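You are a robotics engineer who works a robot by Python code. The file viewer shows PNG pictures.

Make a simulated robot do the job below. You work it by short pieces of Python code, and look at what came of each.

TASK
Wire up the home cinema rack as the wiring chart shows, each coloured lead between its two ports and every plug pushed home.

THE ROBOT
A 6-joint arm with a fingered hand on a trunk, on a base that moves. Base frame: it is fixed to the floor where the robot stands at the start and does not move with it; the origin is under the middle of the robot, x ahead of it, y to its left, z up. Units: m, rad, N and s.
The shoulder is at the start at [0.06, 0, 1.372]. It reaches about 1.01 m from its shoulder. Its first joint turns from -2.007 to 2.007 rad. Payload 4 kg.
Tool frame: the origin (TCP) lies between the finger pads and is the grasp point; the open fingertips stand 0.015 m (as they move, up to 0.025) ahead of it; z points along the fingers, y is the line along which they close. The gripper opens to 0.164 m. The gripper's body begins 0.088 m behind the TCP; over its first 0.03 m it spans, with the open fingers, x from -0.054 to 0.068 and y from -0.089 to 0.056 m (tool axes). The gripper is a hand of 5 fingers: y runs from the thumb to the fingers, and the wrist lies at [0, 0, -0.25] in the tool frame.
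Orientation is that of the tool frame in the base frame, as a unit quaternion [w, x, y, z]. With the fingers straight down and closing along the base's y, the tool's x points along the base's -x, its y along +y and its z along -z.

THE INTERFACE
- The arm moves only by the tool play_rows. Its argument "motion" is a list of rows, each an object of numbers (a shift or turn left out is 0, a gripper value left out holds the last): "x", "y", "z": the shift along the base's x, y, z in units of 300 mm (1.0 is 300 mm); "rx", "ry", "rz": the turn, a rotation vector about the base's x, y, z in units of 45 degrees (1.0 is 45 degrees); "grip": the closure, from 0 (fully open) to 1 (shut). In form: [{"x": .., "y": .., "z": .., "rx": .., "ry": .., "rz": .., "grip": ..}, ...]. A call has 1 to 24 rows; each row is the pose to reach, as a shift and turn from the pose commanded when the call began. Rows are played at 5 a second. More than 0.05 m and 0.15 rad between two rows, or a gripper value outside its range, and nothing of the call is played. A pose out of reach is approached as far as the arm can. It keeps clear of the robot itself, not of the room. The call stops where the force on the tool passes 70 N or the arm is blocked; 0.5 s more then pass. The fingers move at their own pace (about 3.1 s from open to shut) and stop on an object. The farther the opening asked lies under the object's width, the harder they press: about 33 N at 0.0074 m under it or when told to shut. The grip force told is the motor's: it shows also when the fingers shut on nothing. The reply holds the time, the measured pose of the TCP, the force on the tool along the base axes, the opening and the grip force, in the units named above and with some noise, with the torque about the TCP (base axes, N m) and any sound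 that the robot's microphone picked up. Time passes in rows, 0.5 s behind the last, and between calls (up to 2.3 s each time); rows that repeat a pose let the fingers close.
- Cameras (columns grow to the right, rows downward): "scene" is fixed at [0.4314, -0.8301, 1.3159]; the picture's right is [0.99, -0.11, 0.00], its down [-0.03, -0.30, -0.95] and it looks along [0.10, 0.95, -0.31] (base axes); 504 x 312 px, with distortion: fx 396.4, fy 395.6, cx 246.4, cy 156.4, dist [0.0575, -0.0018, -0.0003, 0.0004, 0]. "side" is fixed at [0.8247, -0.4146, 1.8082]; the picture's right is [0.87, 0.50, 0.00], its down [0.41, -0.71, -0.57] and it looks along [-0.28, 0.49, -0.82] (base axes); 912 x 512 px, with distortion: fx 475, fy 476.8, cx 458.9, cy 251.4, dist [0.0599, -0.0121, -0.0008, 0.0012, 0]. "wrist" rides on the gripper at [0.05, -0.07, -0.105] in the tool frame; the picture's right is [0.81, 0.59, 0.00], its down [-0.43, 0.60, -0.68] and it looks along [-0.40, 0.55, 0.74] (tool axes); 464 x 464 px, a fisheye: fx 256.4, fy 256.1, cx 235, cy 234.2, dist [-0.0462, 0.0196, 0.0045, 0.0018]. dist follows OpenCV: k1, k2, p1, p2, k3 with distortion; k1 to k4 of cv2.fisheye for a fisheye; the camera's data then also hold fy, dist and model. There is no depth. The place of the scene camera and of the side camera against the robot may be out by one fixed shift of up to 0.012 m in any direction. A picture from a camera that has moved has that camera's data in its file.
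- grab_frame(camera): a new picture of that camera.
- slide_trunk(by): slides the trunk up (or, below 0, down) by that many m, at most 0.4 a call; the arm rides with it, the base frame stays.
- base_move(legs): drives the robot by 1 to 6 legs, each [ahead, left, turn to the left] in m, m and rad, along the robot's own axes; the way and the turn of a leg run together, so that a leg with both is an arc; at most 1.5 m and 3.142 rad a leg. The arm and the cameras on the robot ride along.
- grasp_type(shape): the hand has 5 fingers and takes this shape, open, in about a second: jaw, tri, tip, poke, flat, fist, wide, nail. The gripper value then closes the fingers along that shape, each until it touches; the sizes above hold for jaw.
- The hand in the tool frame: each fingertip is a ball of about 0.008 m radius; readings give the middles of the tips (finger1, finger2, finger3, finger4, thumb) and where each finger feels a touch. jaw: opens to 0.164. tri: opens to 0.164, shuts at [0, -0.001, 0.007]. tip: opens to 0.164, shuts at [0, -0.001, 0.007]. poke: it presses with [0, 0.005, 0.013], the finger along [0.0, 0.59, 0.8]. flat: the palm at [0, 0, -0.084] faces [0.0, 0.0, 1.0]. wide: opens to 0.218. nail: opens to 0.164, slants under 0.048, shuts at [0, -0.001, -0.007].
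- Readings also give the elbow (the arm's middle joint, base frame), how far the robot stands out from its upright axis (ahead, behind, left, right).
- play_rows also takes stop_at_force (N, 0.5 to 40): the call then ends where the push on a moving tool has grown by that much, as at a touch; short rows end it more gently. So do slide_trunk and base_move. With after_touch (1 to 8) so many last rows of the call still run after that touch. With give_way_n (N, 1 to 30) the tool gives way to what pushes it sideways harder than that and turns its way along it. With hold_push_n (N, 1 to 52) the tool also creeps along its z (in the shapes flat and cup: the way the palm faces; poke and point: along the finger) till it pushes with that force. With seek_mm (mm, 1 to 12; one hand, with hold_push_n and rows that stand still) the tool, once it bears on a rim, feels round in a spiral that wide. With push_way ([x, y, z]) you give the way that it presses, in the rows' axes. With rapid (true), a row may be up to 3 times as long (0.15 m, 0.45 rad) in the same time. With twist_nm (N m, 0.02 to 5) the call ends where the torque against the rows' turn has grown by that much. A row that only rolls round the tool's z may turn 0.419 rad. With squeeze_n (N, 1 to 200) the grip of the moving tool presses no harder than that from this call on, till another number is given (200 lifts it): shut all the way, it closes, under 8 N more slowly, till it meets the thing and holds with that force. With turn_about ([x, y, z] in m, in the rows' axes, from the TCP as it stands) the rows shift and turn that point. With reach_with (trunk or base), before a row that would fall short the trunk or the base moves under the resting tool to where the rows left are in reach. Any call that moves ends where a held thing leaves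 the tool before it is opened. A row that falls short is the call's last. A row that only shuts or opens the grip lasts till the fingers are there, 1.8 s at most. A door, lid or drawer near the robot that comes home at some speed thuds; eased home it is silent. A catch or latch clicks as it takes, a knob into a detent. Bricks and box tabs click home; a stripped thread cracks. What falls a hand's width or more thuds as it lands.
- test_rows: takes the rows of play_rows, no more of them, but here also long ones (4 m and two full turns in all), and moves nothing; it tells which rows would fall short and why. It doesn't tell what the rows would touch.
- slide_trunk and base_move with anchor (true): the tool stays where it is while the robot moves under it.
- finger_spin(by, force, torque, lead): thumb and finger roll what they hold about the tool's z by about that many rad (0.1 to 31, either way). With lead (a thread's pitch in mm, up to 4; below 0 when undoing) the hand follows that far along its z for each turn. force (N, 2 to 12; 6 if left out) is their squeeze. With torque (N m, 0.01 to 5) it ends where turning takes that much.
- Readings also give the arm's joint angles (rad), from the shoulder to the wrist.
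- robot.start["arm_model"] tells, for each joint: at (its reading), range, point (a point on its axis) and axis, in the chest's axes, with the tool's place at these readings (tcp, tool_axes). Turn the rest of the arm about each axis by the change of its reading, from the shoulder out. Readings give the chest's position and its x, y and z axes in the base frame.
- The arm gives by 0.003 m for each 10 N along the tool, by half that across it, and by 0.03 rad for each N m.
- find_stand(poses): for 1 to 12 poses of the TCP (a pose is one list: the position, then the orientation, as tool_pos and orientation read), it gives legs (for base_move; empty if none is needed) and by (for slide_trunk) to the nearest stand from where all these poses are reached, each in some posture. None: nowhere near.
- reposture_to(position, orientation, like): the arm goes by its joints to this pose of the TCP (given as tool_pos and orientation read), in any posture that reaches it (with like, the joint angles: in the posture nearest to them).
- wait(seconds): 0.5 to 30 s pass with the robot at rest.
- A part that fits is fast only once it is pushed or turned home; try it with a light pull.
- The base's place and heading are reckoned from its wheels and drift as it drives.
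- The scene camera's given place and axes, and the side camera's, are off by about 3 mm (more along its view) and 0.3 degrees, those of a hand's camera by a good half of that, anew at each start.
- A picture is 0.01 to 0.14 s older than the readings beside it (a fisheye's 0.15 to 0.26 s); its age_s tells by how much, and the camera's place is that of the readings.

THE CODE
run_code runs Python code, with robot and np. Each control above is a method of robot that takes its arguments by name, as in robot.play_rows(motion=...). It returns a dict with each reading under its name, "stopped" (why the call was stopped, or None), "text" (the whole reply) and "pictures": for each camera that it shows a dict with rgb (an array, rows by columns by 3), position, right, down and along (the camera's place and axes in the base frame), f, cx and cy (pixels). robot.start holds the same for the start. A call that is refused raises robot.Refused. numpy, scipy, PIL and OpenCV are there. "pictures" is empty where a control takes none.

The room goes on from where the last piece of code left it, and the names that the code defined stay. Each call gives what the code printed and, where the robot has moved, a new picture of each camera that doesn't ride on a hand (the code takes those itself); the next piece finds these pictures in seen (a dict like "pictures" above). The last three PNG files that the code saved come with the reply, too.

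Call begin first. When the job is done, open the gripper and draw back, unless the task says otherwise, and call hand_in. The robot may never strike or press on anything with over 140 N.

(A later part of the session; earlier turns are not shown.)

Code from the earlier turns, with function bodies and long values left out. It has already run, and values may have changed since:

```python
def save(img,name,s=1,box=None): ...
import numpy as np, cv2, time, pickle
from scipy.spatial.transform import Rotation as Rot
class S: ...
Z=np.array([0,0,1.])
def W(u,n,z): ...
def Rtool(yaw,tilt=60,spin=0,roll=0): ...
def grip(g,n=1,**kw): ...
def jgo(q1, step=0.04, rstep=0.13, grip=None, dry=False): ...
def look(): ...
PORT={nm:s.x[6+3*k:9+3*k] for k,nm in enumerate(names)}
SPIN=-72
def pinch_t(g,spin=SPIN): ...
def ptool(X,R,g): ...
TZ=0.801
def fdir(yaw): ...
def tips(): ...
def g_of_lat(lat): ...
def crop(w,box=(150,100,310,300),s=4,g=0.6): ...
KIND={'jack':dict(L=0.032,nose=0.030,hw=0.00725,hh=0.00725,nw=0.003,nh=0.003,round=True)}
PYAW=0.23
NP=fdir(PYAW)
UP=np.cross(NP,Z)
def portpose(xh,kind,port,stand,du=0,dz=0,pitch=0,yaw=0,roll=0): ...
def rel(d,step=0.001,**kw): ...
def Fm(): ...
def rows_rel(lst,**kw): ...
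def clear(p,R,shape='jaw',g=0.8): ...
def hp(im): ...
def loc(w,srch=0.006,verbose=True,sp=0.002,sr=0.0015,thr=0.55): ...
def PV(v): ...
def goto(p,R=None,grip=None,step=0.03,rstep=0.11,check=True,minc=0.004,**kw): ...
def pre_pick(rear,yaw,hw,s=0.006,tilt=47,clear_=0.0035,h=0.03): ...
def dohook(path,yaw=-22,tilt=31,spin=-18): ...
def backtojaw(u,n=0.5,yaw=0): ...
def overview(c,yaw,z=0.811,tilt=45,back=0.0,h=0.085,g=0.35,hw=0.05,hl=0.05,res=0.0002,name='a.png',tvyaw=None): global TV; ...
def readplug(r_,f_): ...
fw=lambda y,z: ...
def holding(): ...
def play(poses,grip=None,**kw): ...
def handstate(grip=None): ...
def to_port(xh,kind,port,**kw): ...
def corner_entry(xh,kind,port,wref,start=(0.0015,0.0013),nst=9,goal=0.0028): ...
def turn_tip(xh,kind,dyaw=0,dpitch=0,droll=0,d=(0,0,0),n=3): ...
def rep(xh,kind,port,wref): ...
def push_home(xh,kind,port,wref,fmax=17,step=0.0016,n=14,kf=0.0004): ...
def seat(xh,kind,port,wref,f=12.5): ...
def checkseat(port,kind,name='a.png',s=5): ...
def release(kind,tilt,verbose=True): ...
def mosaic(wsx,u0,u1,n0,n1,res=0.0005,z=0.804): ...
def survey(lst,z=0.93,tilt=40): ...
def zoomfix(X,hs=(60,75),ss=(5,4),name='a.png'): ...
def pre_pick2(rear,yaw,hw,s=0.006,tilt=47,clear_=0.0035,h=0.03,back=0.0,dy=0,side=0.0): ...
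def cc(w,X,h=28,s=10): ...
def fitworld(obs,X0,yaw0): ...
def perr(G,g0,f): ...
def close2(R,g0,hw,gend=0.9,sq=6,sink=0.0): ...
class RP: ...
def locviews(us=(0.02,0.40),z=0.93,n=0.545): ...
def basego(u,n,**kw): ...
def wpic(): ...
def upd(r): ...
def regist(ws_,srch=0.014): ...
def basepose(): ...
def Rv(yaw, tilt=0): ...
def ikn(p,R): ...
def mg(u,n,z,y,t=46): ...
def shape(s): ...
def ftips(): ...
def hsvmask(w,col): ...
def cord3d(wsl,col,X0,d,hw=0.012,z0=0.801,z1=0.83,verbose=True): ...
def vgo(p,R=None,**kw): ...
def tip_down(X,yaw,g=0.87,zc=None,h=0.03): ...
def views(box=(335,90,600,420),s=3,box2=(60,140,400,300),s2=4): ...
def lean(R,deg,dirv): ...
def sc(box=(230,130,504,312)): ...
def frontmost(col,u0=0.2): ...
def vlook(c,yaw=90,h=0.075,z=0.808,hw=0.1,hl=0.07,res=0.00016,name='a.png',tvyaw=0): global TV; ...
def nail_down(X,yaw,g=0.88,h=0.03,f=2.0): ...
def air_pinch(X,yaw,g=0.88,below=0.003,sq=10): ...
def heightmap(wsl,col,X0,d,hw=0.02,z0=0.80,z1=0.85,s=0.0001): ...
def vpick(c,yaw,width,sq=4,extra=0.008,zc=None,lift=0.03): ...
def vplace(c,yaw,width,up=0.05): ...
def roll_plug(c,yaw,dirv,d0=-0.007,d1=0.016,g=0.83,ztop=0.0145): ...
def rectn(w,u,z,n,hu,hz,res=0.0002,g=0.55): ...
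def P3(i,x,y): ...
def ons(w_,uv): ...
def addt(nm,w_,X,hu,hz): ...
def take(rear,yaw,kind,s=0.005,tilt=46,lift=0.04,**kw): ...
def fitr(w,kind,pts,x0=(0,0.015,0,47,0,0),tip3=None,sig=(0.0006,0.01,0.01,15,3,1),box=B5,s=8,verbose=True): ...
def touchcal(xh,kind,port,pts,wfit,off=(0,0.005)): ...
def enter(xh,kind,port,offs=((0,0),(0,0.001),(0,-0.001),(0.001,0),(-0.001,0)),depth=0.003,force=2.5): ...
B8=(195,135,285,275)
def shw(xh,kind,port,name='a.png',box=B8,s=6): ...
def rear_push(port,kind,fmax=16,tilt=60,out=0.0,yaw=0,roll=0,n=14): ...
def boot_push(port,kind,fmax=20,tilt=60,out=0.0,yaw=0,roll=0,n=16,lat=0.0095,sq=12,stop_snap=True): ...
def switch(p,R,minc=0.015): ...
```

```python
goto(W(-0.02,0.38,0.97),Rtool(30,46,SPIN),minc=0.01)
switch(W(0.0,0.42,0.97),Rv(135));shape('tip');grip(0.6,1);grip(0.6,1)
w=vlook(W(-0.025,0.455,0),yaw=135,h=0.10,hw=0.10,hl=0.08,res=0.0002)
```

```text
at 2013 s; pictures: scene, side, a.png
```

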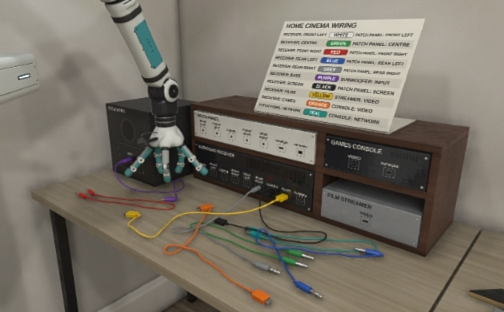

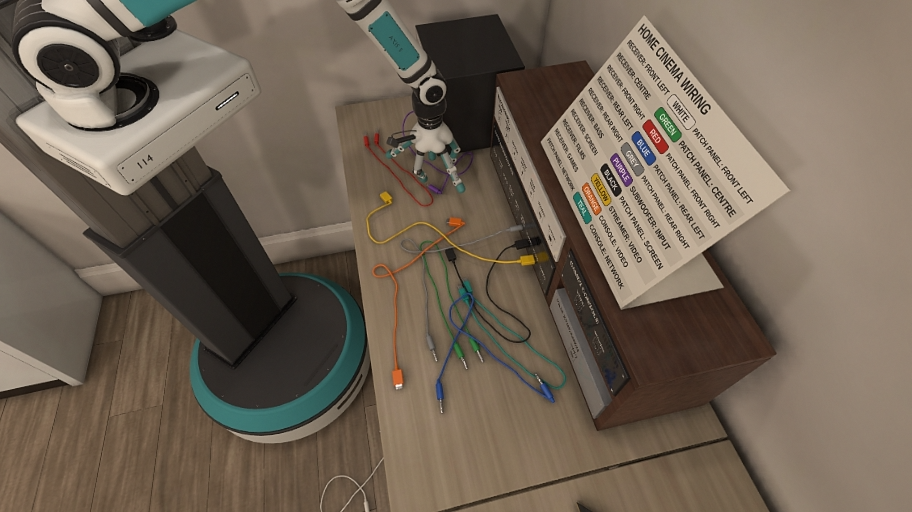

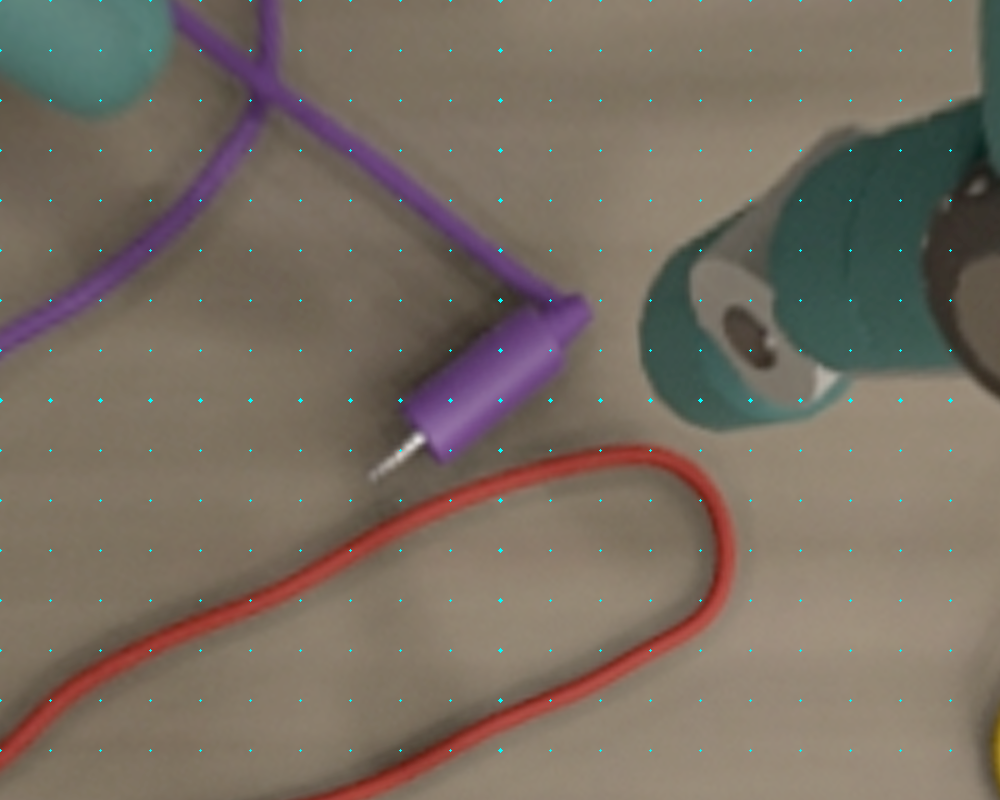

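```python
rear,yaw=readplug((550,328),(422,433));c=rear+fdir(yaw)*0.016
vpick(c+np.cross(fdir(yaw),Z)*0.001,yaw,0.0148,extra=0.005,lift=0.02)
assert S.r['opening']>0.0105 and S.r['grip_force']>2.5
grip(0.95,2,squeeze_n=7)
vgo(W(0.0,0.42,0.89),Rv(100));vgo(W(0.05,0.33,0.88),Rv(0));vgo(W(0.03,0.34,0.845),Rv(0))
vgo(W(0.012,0.50,0.84),Rv(0),step=0.012)
vplace(W(0.01,0.53,0),0,0.0148,up=0.06);grip(0.5,1);w=vlook(W(0.01,0.50,0),yaw=0,h=0.12,hw=0.12,hl=0.1,res=0.0003,name='b.png')
```

```text
rear [-0.015   0.4694  0.808 ] yaw 129.4 len 33.1
down err [ 2.3 -1.   2.6] [-0.1  0.1  0.6]
tip [[114, -37, -11], [11, 16, 7], [-12, 17, 5], [-110, -35, -8], [0, -21, 6]] 0.0235 0.1 None
tip [[101, -33, -1], [8, 12, 5], [-8, 10, 5], [-98, -32, 0], [0, -11, 6]] 0.014 3.4 [None, [0.0074, 0.0074, 0.0089], [-0.0039, 0.0068, 0.0074], None, [-0.0012, -0.0069, 0.0091]]
[-0.4  0.1  0.8]
(left-the-tool stop) t 2027.6 tips [[1, -115, -6], [11, -3, 5], [6, 10, 5], [-66, 93, -8], [-10, -3, 5]] op 0.0119 gf 3.7 touch None
Traceback (most recent call last):
  File "code212", line 2, in <module>
    vpick(c+np.cross(fdir(yaw),Z)*0.001,yaw,0.0148,extra=0.005,lift=0.02)
    ~~~~~^^^^^^^^^^^^^^^^^^^^^^^^^^^^^^^^^^^^^^^^^^^^^^^^^^^^^^^^^^^^^^^^
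  File "code181", line 9, in vpick
    rel(Z*lift,step=0.005);look();ftips()
    ~~~^^^^^^^^^^^^^^^^^^^
  File "code32", line 4, in rel
    return play([(S.p+d*k/n,S.R) for k in range(1,n+1)],**kw)
  File "code75", line 14, in play
    raise RuntimeError('lost the plug?')
RuntimeError: lost the plug?
at 2028 s; pictures: scene, side
```

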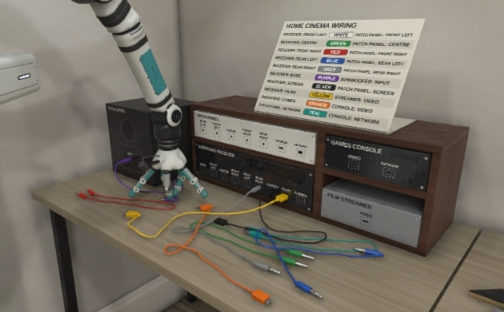

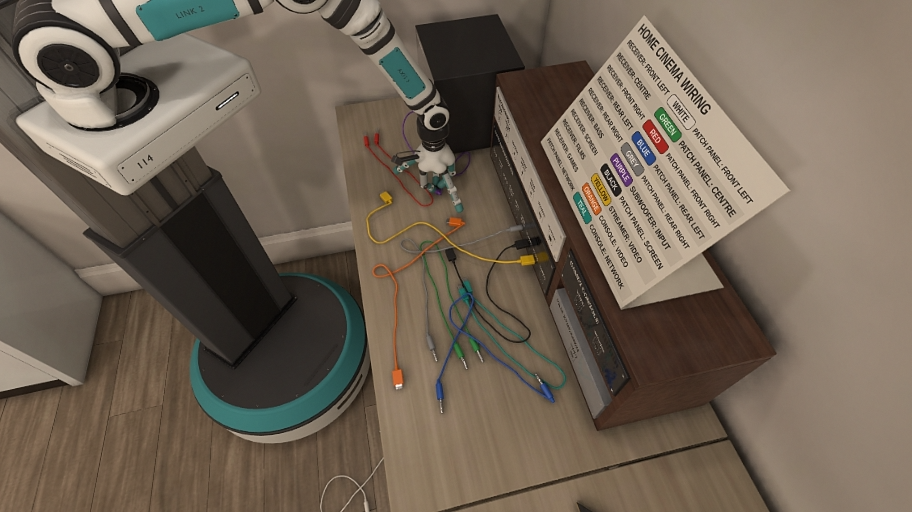

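```python
rel(Z*0.03,step=0.01);grip(0.6,1);grip(0.6,1)
w=vlook(W(-0.025,0.455,0),yaw=135,h=0.10,hw=0.06,hl=0.05,res=0.00015)
```

```text
at 2032 s; pictures: scene, side, a.png
```

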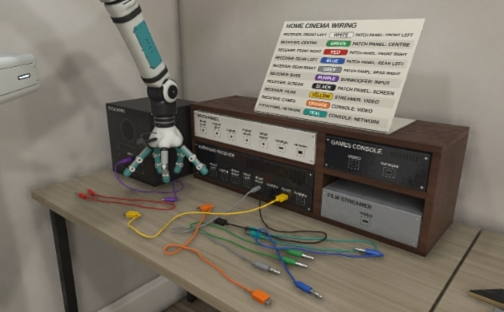

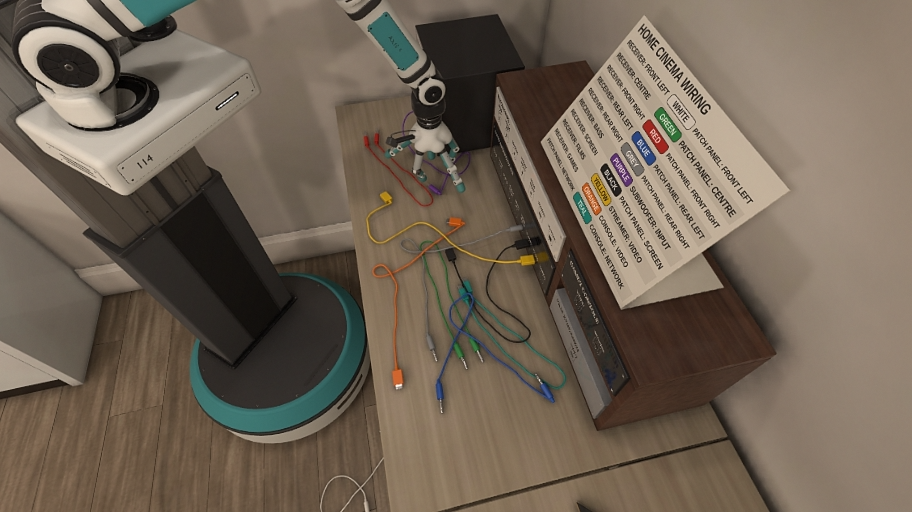

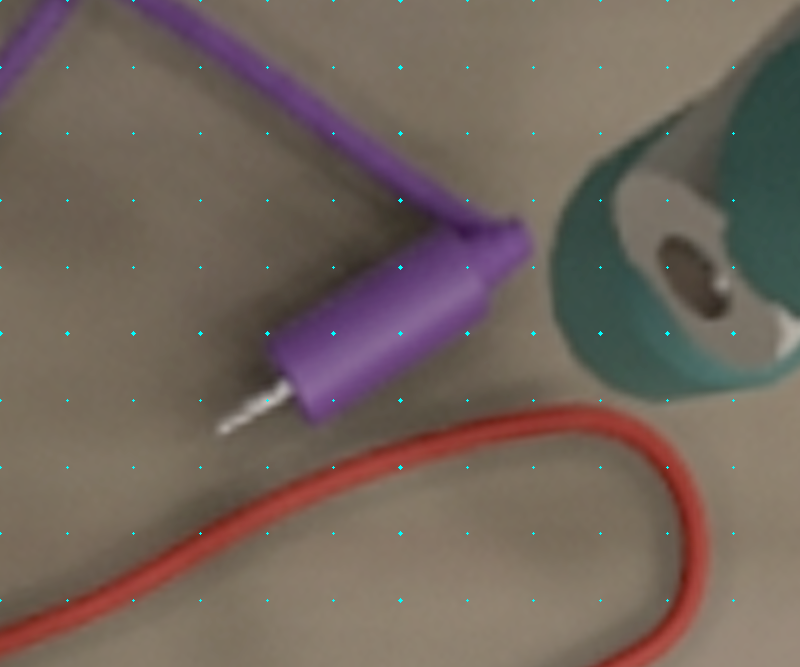

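```python
def vpick(c,yaw,width,sq=4,extra=0.008,zc=None,lift=0.02):
    g=1-((width+extra+0.016)/1.809-0.008)/0.082
    if S.r['shape']!='tip': shape('tip')
    grip(g,1,squeeze_n=sq);grip(g,1);grip(g,1)
    tip_down(c,yaw,g=g,zc=zc);S.w0=S.w;z0=TZ+0.0145+(0 if zc is None else zc-TZ-0.008)-0.013
    z0=(TZ+0.008 if zc is None else zc)+0.0065
    gc=1-((width+0.016)/1.809-0.008)/0.082
    for i in range(2):
        if S.p[2]-z0>0.0012:
            rel(-Z*(S.p[2]-z0+0.002),step=0.001,stop_at_force=2.5);look();print('again',round((S.p[2]-z0)*1000,1),np.round(Fm(),1))
    if S.p[2]-z0>0.003: save(crop(S.w,(160,130,330,310),4,0.7),'a.png');raise RuntimeError('not down')
    if S.p[2]-z0<0.001: rows_rel([(Z*0.0008,g)]*2)
    grip(gc,2);grip(gc+0.06,3,squeeze_n=sq);look();ftips();print(np.round(Fm(),1));S.w1=S.w
    rel(Z*lift,step=0.005);look();ftips()
    save(np.hstack([crop(x_,(160,130,330,310),3,0.7) for x_ in (S.w0,S.w1,S.w)]),'a.png')
    assert S.r['opening']>width*0.65 and S.r['grip_force']>2.5,'not held'
    grip(0.95,2,squeeze_n=7)
rear,yaw=readplug((472,267),(290,385));c=rear+fdir(yaw)*0.016
vpick(c+np.cross(fdir(yaw),Z)*0.006,yaw,0.0148)
vgo(W(0.0,0.42,0.89),Rv(100));vgo(W(0.05,0.33,0.88),Rv(0));vgo(W(0.03,0.34,0.845),Rv(0))
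vgo(W(0.012,0.49,0.84),Rv(0),step=0.012)
vplace(W(0.01,0.515,0),0,0.0148,up=0.06);grip(0.5,1);w=vlook(W(0.01,0.49,0),yaw=0,h=0.12,hw=0.12,hl=0.1,res=0.0003,name='b.png')
```

```text
rear [-0.0142  0.465   0.808 ] yaw 123.0 len 32.5
down err [ 1.5 -0.8  4.1] [0.1 0.3 0.2]
tip [[111, -36, -9], [11, 18, 7], [-14, 18, 7], [-108, -35, -6], [0, -21, 6]] 0.0268 0.0 None
again 2.5 [-0.4  0.4  1.5]
again 3.7 [-1.  -0.2  1.7]
Traceback (most recent call last):
  File "code214", line 19, in <module>
    vpick(c+np.cross(fdir(yaw),Z)*0.006,yaw,0.0148)
    ~~~~~^^^^^^^^^^^^^^^^^^^^^^^^^^^^^^^^^^^^^^^^^^
  File "code214", line 11, in vpick
    if S.p[2]-z0>0.003: save(crop(S.w,(160,130,330,310),4,0.7),'a.png');raise RuntimeError('not down')
                                                                        ^^^^^^^^^^^^^^^^^^^^^^^^^^^^^^
RuntimeError: not down
at 2045 s; pictures: scene, side, a.png
```

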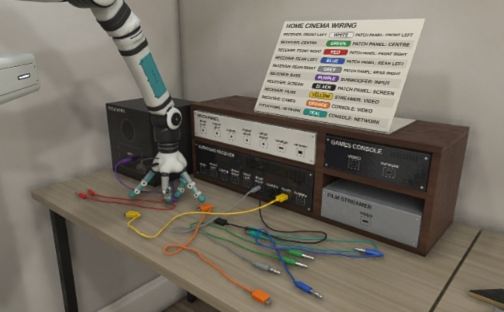

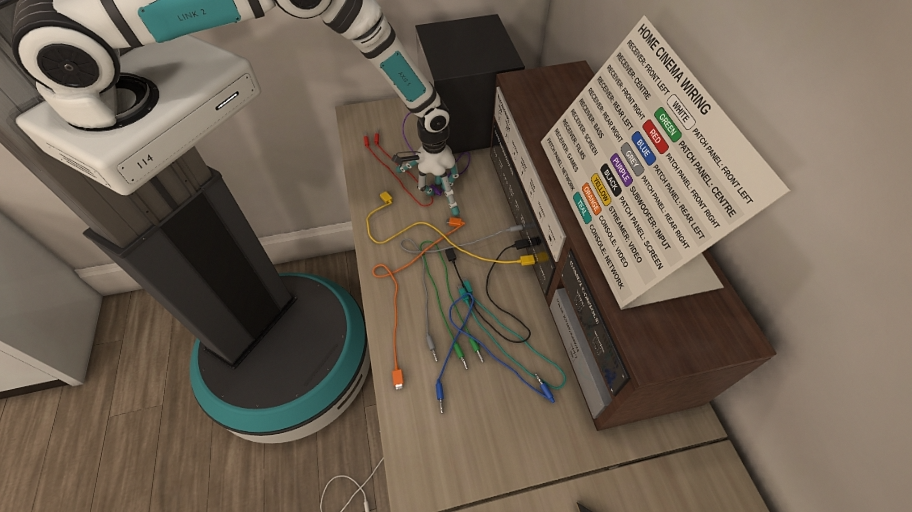

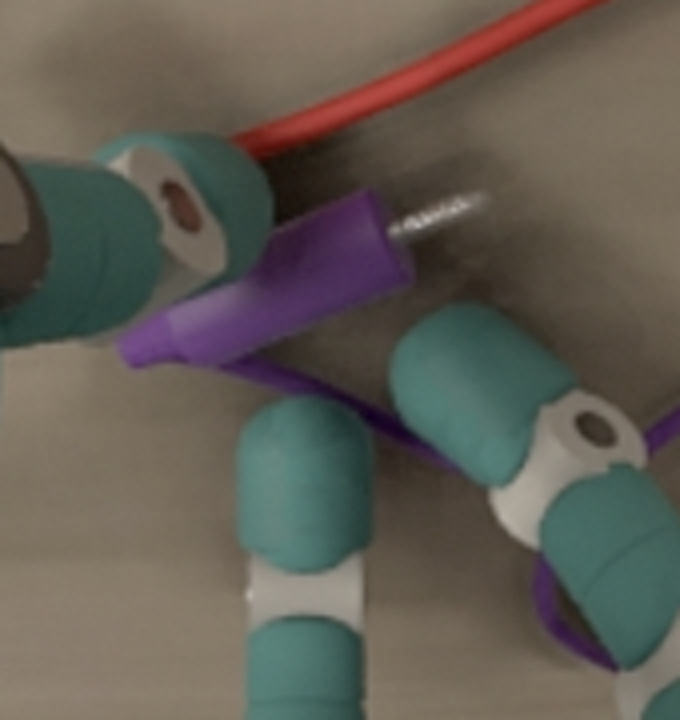

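```python
f=fdir(123);rows_rel([(f*0.002+Z*0.001,None),(f*0.004+Z*0.001,None),(f*0.005,None),(f*0.005,None)])
gc=1-((0.0148+0.016)/1.809-0.008)/0.082
grip(gc,3,squeeze_n=4);rel(-Z*0.005,step=0.001,stop_at_force=3);look();print(round((S.p[2]-TZ-0.0145)*1000,1),np.round(Fm(),1));ftips();w0=S.w
grip(0.96,4,squeeze_n=7);look();ftips();w1=S.w
try: rel(Z*0.02,step=0.003)
except RuntimeError as e: print(e)
look();ftips()
save(np.hstack([crop(x_,(160,130,330,310),3,0.7) for x_ in (w0,w1,S.w)]),'a.png')
```

```text
1.8 [-0.1 -0.1  2.2]
tip [[97, -34, 1], [8, 12, 5], [-9, 11, 4], [-98, -32, 1], [1, -16, 5]] 0.0201 3.9 [None, [0.0103, 0.006, 0.0078], None, None, [-0.0008, -0.0093, 0.0074]]
tip [[98, -32, 0], [8, 12, 5], [-8, 11, 4], [-98, -32, 1], [1, -16, 5]] 0.0201 5.1 [None, [0.0097, 0.0058, 0.0084], None, None, [-0.0015, -0.0092, 0.0069]]
(left-the-tool stop) t 2053.1 tips [[0, -117, -10], [11, -4, 7], [8, 11, 6], [-70, 94, -11], [-14, -4, 6]] op 0.0103 gf 6.0 touch [None, None, None, None, [-10, -3, 13]]
lost the plug?
tip [[102, -33, -2], [6, 7, 6], [-6, 8, 6], [-102, -33, -2], [1, -8, 4]] 0.0091 4.8 [None, None, None, None, [-0.0028, -0.0086, 0.0122]]
at 2054 s; pictures: scene, side, a.png
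```

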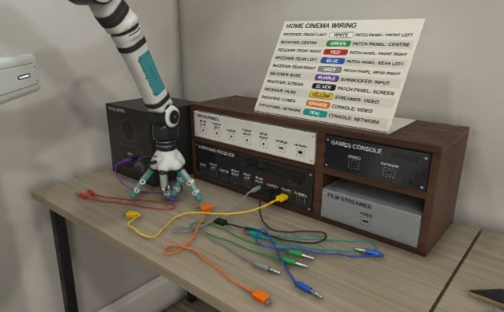

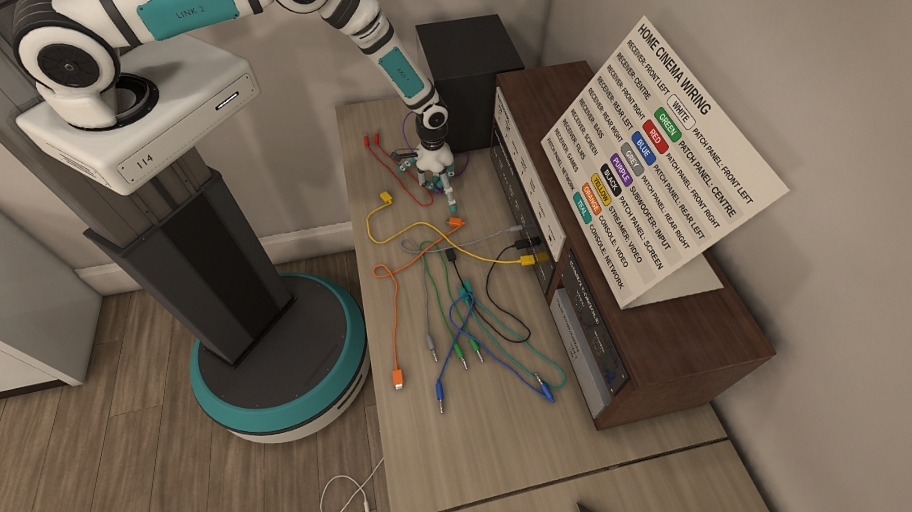

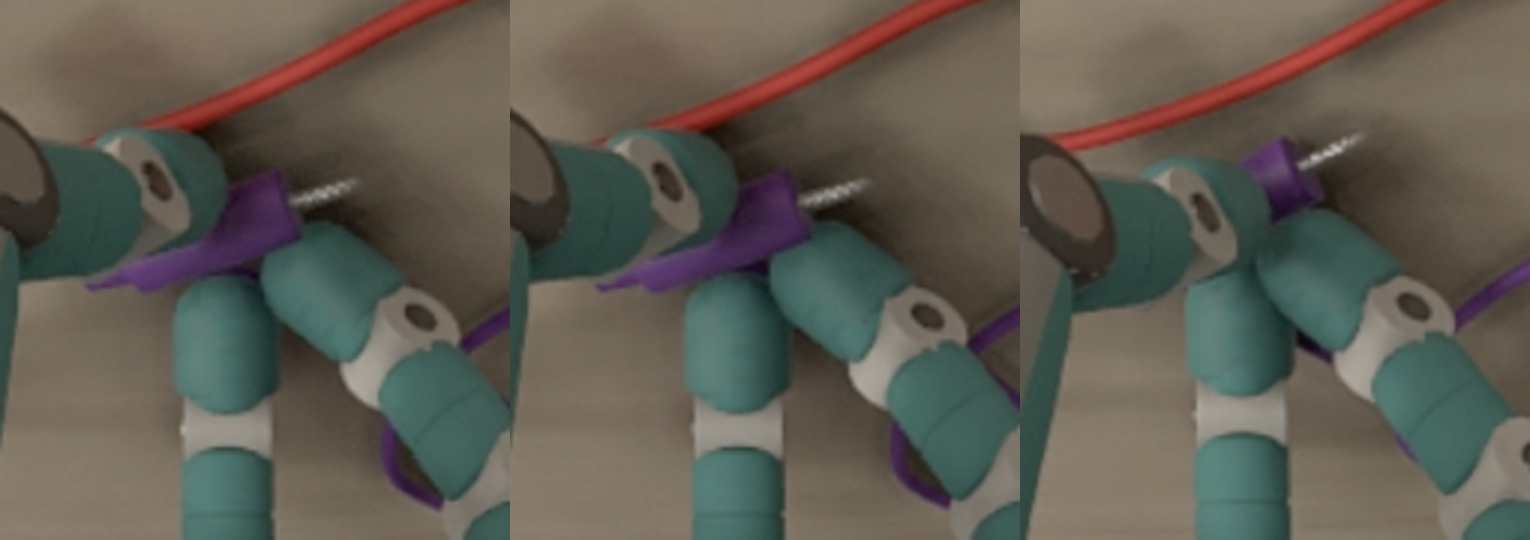

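```python
rel(Z*0.03,step=0.01);grip(0.6,1);grip(0.6,1)
vgo(W(-0.02,0.455,0.92),Rv(30));print(S.q)
w=vlook(W(-0.025,0.46,0),yaw=-55,h=0.10,hw=0.06,hl=0.05,res=0.00015);print(S.q)
```

```text
(left-the-tool stop) t 2054.8 tips [[0, -113, -7], [7, -4, 5], [5, 9, 5], [-66, 92, -7], [-7, -3, 4]] op 0.0077 gf 7.3 touch None
Traceback (most recent call last):
  File "code216", line 1, in <module>
    rel(Z*0.03,step=0.01);grip(0.6,1);grip(0.6,1)
    ~~~^^^^^^^^^^^^^^^^^^
  File "code32", line 4, in rel
    return play([(S.p+d*k/n,S.R) for k in range(1,n+1)],**kw)
  File "code75", line 14, in play
    raise RuntimeError('lost the plug?')
RuntimeError: lost the plug?
at 2055 s; pictures: scene, side
```

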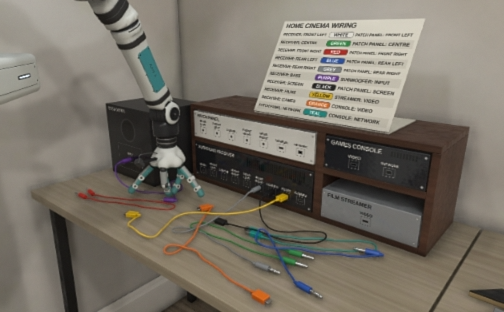

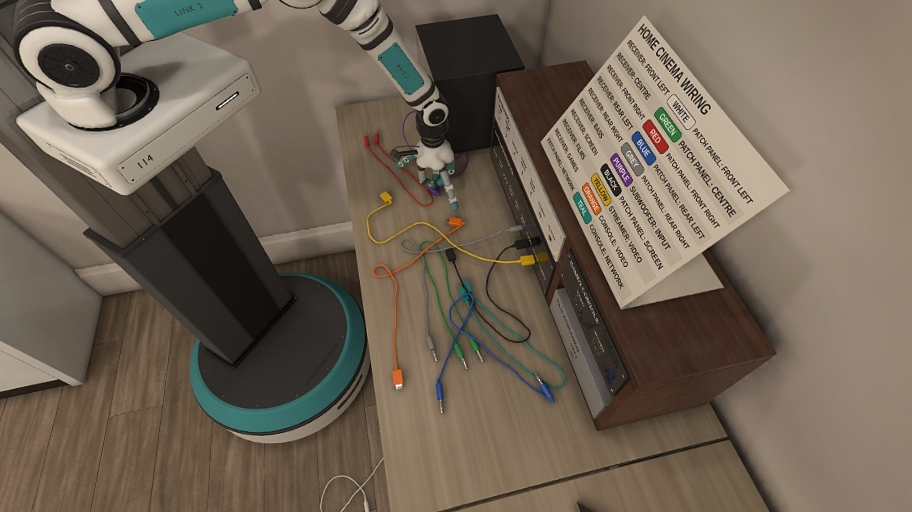

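```python
rel(Z*0.03,step=0.01);grip(0.6,1);grip(0.6,1)
vgo(W(0.02,0.44,0.92),Rv(100));vgo(W(0.02,0.44,0.92),Rv(20));vgo(W(0.02,0.44,0.92),Rv(-55));print(S.q)
w=vlook(W(-0.025,0.46,0),yaw=-55,h=0.10,hw=0.06,hl=0.05,res=0.00015);print(S.q)
```

```text
[-0.845  1.052  0.     1.607  0.005  0.49   2.613]
[-0.92   1.131  0.     1.497  0.007  0.506  2.686]
at 2067 s; pictures: scene, side, a.png
```

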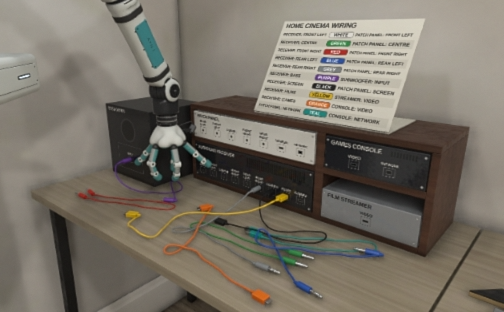

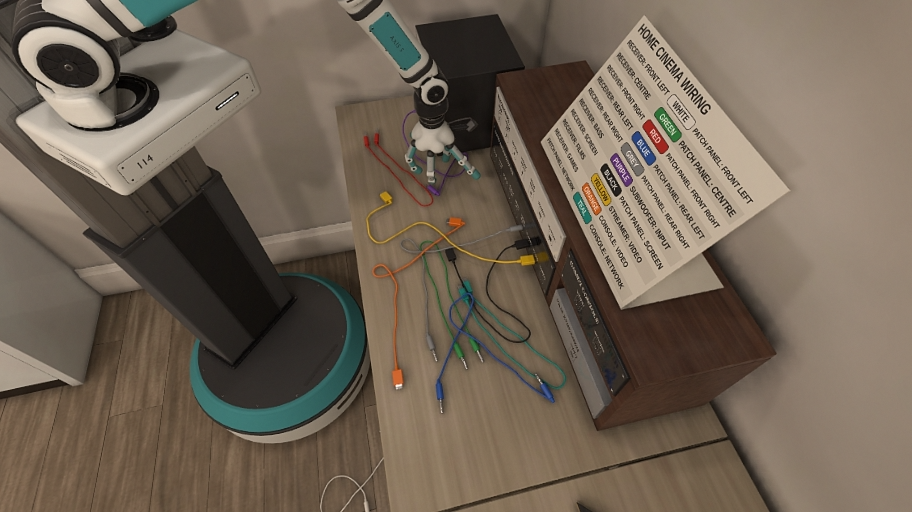

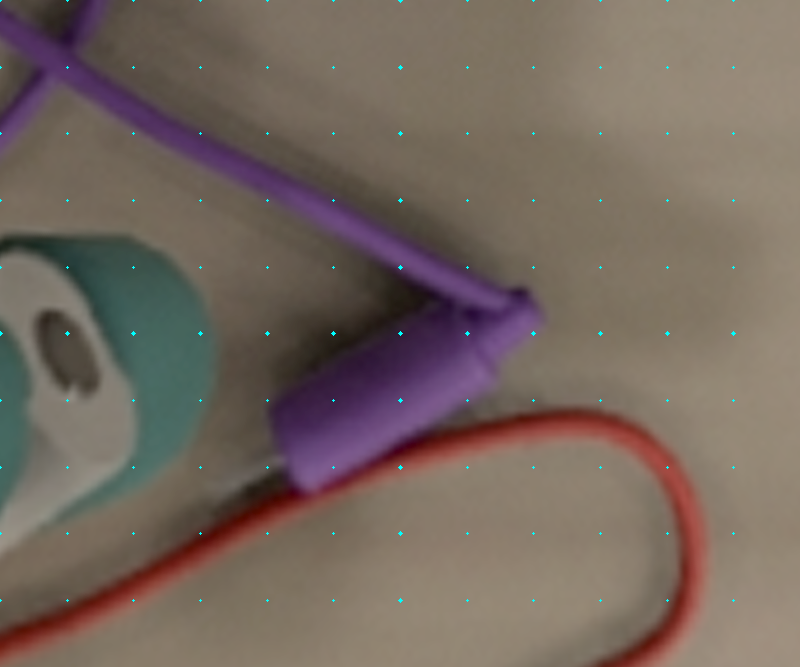

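```python
rear,yaw=readplug((470,337),(288,452));c=rear+fdir(yaw)*0.017
vpick(c+np.cross(fdir(yaw-180),Z)*0.002,yaw-180,0.0148,extra=0.009)
```

```text
rear [-0.0145  0.4595  0.808 ] yaw 122.3 len 32.3
down err [0.4 0.4 2.4] [-0.3 -0.3 -0.3]
tip [[112, -36, -11], [13, 18, 6], [-13, 18, 6], [-111, -35, -8], [0, -22, 7]] 0.0278 0.1 None
again 2.4 [ 0.3 -0.5  2.1]
again 1.2 [-0.5 -0.2  1.1]
tip [[98, -31, 0], [8, 11, 8], [-7, 11, 7], [-99, -33, 0], [0, -14, 7]] 0.0097 4.0 [None, [0.0082, 0.0058, 0.0089], [-0.007, 0.0045, 0.0089], None, [-0.0001, -0.0073, 0.0091]]
[ 2.2 -0.4  4.1]
tip [[98, -32, 1], [7, 10, 7], [-8, 11, 6], [-97, -32, 1], [0, -14, 7]] 0.0096 4.1 [None, [0.0065, 0.0057, 0.0087], [-0.0065, 0.0062, 0.0088], None, [-0.0002, -0.0084, 0.009]]
Traceback (most recent call last):
  File "code218", line 2, in <module>
    vpick(c+np.cross(fdir(yaw-180),Z)*0.002,yaw-180,0.0148,extra=0.009)
    ~~~~~^^^^^^^^^^^^^^^^^^^^^^^^^^^^^^^^^^^^^^^^^^^^^^^^^^^^^^^^^^^^^^
  File "code214", line 16, in vpick
    assert S.r['opening']>width*0.65 and S.r['grip_force']>2.5,'not held'
           ^^^^^^^^^^^^^^^^^^^^^^^^^^^^^^^^^^^^^^^^^^^^^^^^^^^
AssertionError: not held
at 2085 s; pictures: scene, side, a.png
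```

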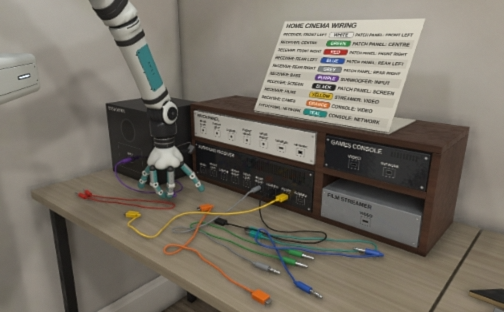

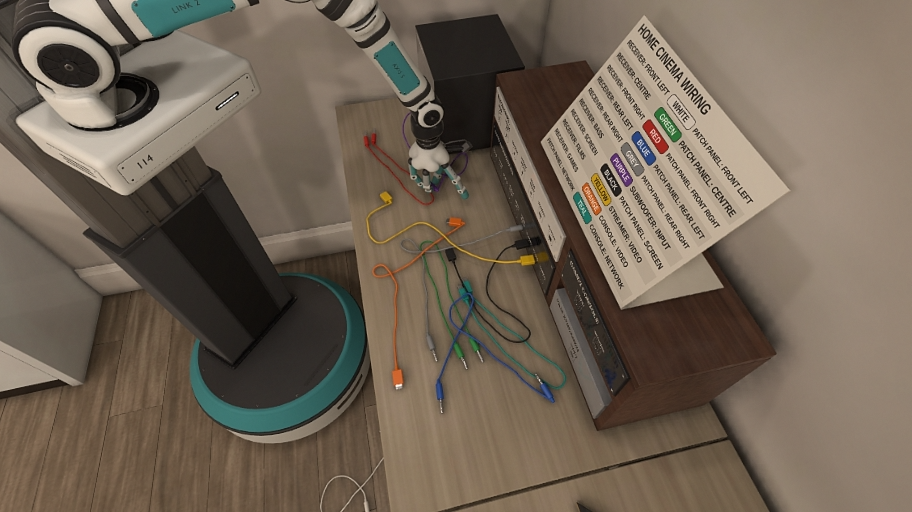

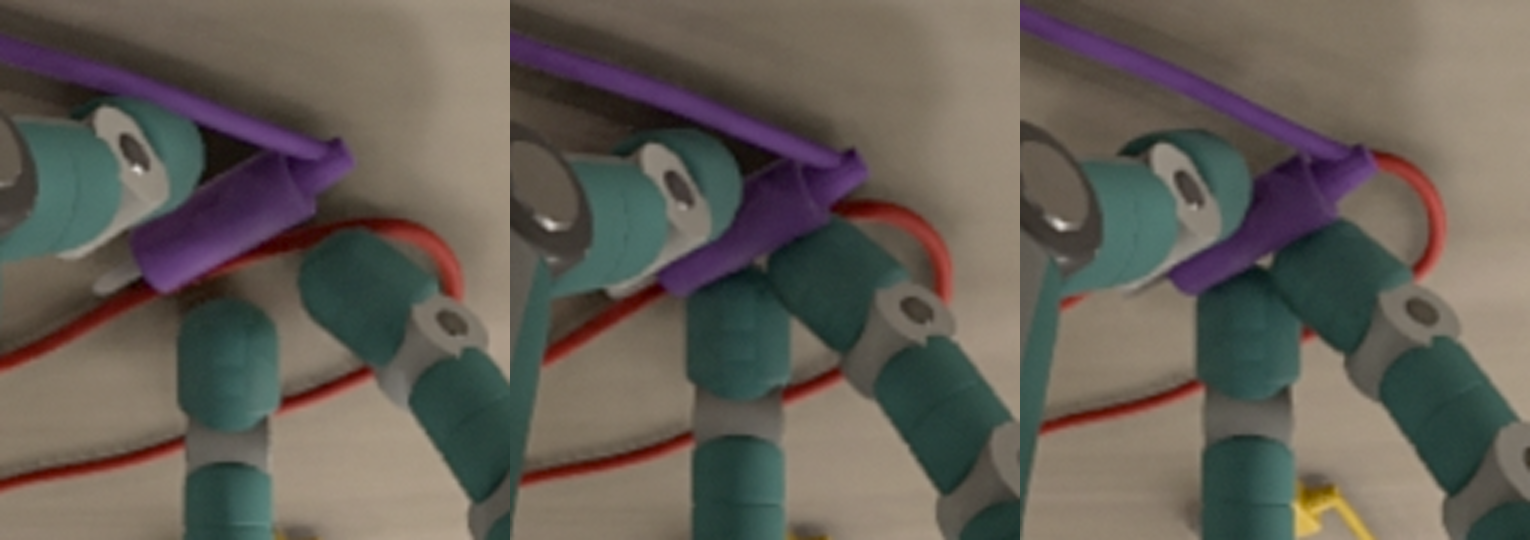

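```python
grip(0.95,2,squeeze_n=7)
vgo(W(0.02,0.42,0.88),Rv(-10));vgo(W(0.06,0.35,0.88),Rv(90));vgo(W(0.05,0.32,0.87),Rv(180));vgo(W(0.03,0.34,0.845),Rv(180))
vgo(W(0.012,0.48,0.84),Rv(180),step=0.012)
vplace(W(0.01,0.50,0),180,0.0148,up=0.06)
vgo(W(0.02,0.42,0.95),Rv(150));vgo(W(0.04,0.40,0.97),Rv(90));shape('jaw');grip(0.35,1);grip(0.35,1)
switch(W(0.02,0.42,0.93),Rtool(0,46,SPIN));w=overview(W(0.01,0.49,0),0,z=0.808,hw=0.07,hl=0.08)
```

```text
(left-the-tool stop) t 2101.3 tips [[0, -118, -10], [12, -4, 8], [7, 9, 7], [-67, 93, -8], [-12, -4, 7]] op 0.0077 gf 0.0 touch None
Traceback (most recent call last):
  File "code219", line 4, in <module>
    vplace(W(0.01,0.50,0),180,0.0148,up=0.06)
    ~~~~~~^^^^^^^^^^^^^^^^^^^^^^^^^^^^^^^^^^^
  File "code182", line 4, in vplace
    vgo(P_+Z*0.02,R,step=0.01,rstep=0.08)
    ~~~^^^^^^^^^^^^^^^^^^^^^^^^^^^^^^^^^^
  File "code144", line 4, in vgo
    return play(interp(S.p,S.R,np.array(p,float),R,kw.pop('step',0.02),kw.pop('rstep',0.1)),kw.pop('grip',None),**kw)
  File "code75", line 14, in play
    raise RuntimeError('lost the plug?')
RuntimeError: lost the plug?
at 2101 s; pictures: scene, side
```

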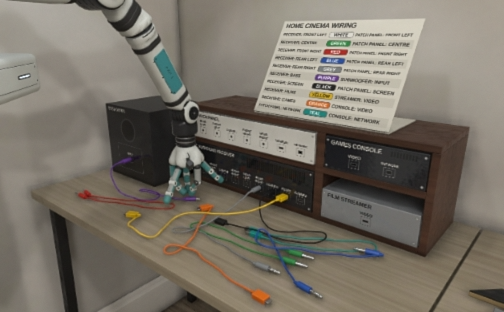

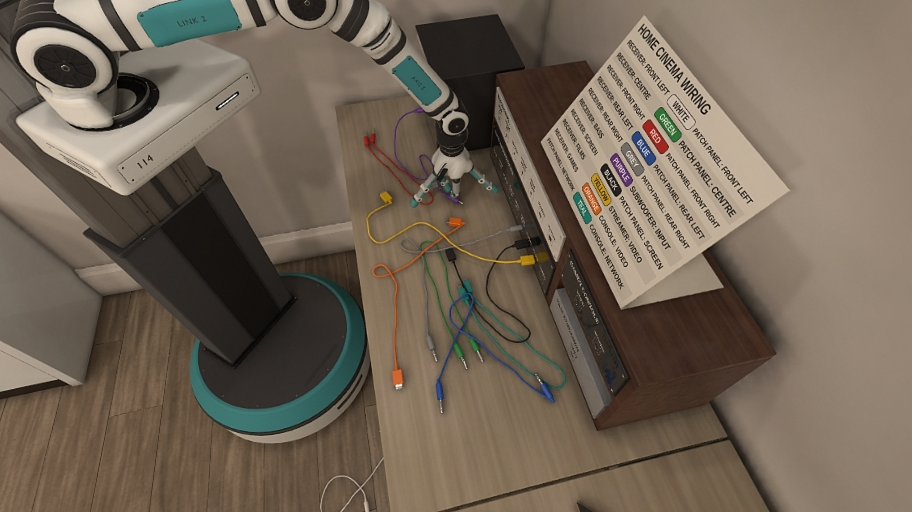

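```python
rel(Z*0.05,step=0.01)
vgo(W(0.02,0.42,0.95),Rv(150));vgo(W(0.04,0.40,0.97),Rv(90));shape('jaw');grip(0.35,1);grip(0.35,1)
switch(W(0.02,0.42,0.93),Rtool(0,46,SPIN));w=overview(W(0.02,0.50,0),-15,z=0.808,hw=0.07,hl=0.08)
```

```text
(left-the-tool stop) t 2102.0 tips [[0, -118, -10], [12, -4, 8], [7, 9, 7], [-67, 94, -8], [-12, -4, 7]] op 0.0078 gf 0.2 touch None
Traceback (most recent call last):
  File "code220", line 1, in <module>
    rel(Z*0.05,step=0.01)
    ~~~^^^^^^^^^^^^^^^^^^
  File "code32", line 4, in rel
    return play([(S.p+d*k/n,S.R) for k in range(1,n+1)],**kw)
  File "code75", line 14, in play
    raise RuntimeError('lost the plug?')
RuntimeError: lost the plug?
at 2102 s; pictures: scene, side
```

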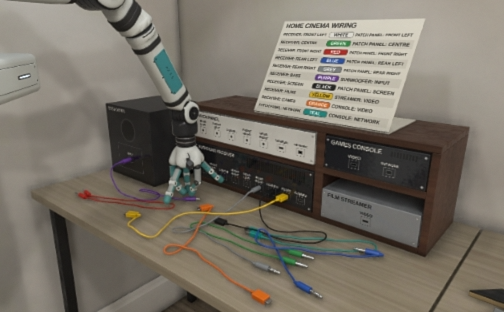

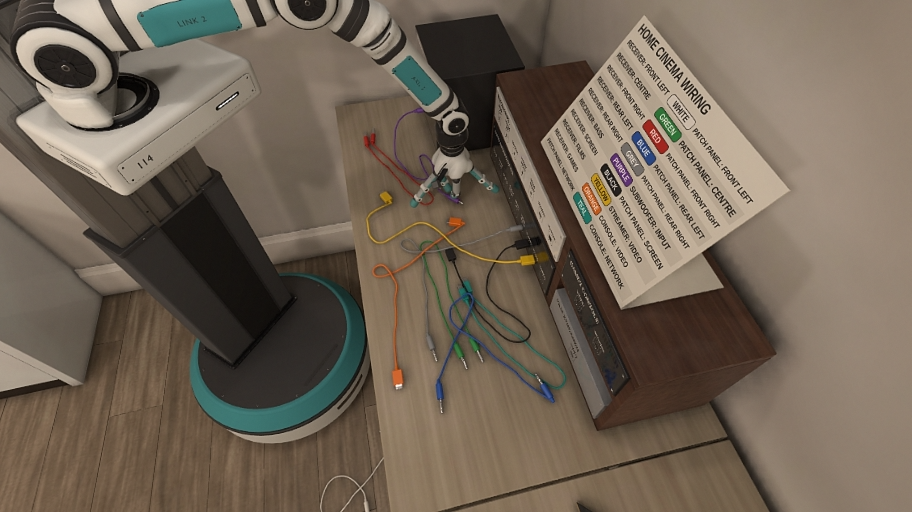

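```python
grip(0.75,2);grip(0.75,2);rel(Z*0.05,step=0.01)
vgo(W(0.02,0.42,0.95),Rv(150));vgo(W(0.04,0.40,0.97),Rv(90));shape('jaw');grip(0.35,1);grip(0.35,1)
switch(W(0.02,0.42,0.93),Rtool(0,46,SPIN));w=overview(W(0.02,0.50,0),-15,z=0.808,hw=0.07,hl=0.08)
```

```text
at 2119 s; pictures: scene, side, a.png
```

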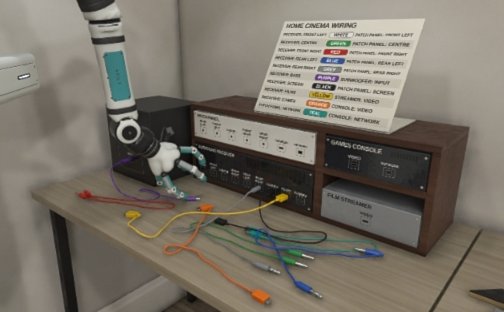

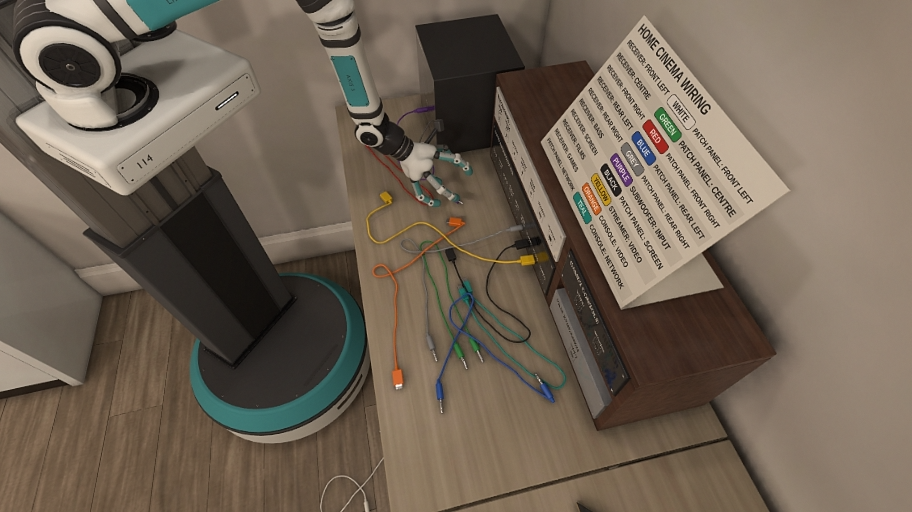

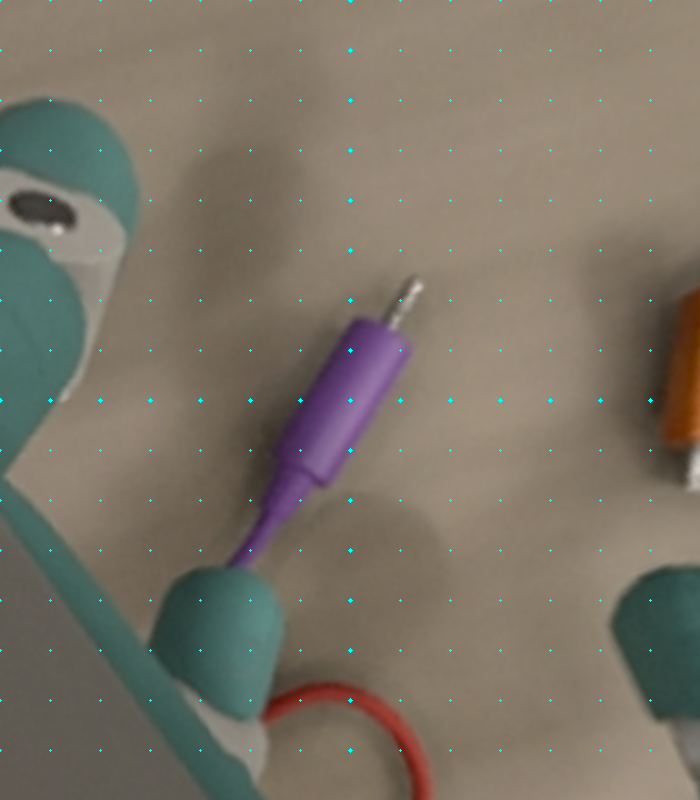

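```python
rear,yaw=readplug((299,472),(384,333))
take(rear,yaw,'mini')
for ro in (-15,0,15):
    p,R=portpose([0,0.012,0.003,47.5,0,0],'mini','R_BASS',-0.014,roll=ro);print(ro,{k:round(float(v),3) for k,v in clear(p,R,'jaw',0.75).items()})
```

```text
rear [0.0064 0.4887 0.808 ] yaw -46.4 len 32.6
clr 0.0574 margin 0.69
touch err [ 0.5 -1.8 -0.5] True
 t 2133.7 tips [[0, -23, 6], [21, -7, 6], [14, 19, 7], [-14, 19, 8], [-22, -7, 8]] op 0.0304 gf 0.1 touch [None, None, [7, 20, 7], [-7, 20, 8], None]
[-0.  -0.3  0.5]
 t 2140.8 tips [[0, -11, 3], [12, -3, 3], [13, 10, 5], [-11, 9, 4], [-13, -4, 4]] op 0.0226 gf 6.0 touch [None, None, [7, 10, 5], [-7, 10, 5], None]
[ 0.2 -0.2 -0.3]
 t 2150.5 tips [[-1, -10, 2], [9, -3, 3], [13, 10, 4], [-11, 9, 4], [-11, -4, 3]] op 0.0212 gf 9.1 touch [None, None, [8, 8, 4], [-7, 8, 4], None]
-15 {'rack': -0.007, 'sub': -0.041, 'table': 0.02, 'wall': 0.276}
0 {'rack': -0.007, 'sub': -0.004, 'table': 0.026, 'wall': 0.313}
15 {'rack': -0.007, 'sub': 0.017, 'table': 0.02, 'wall': 0.334}
at 2151 s; pictures: scene, side, a.png, b.png
```

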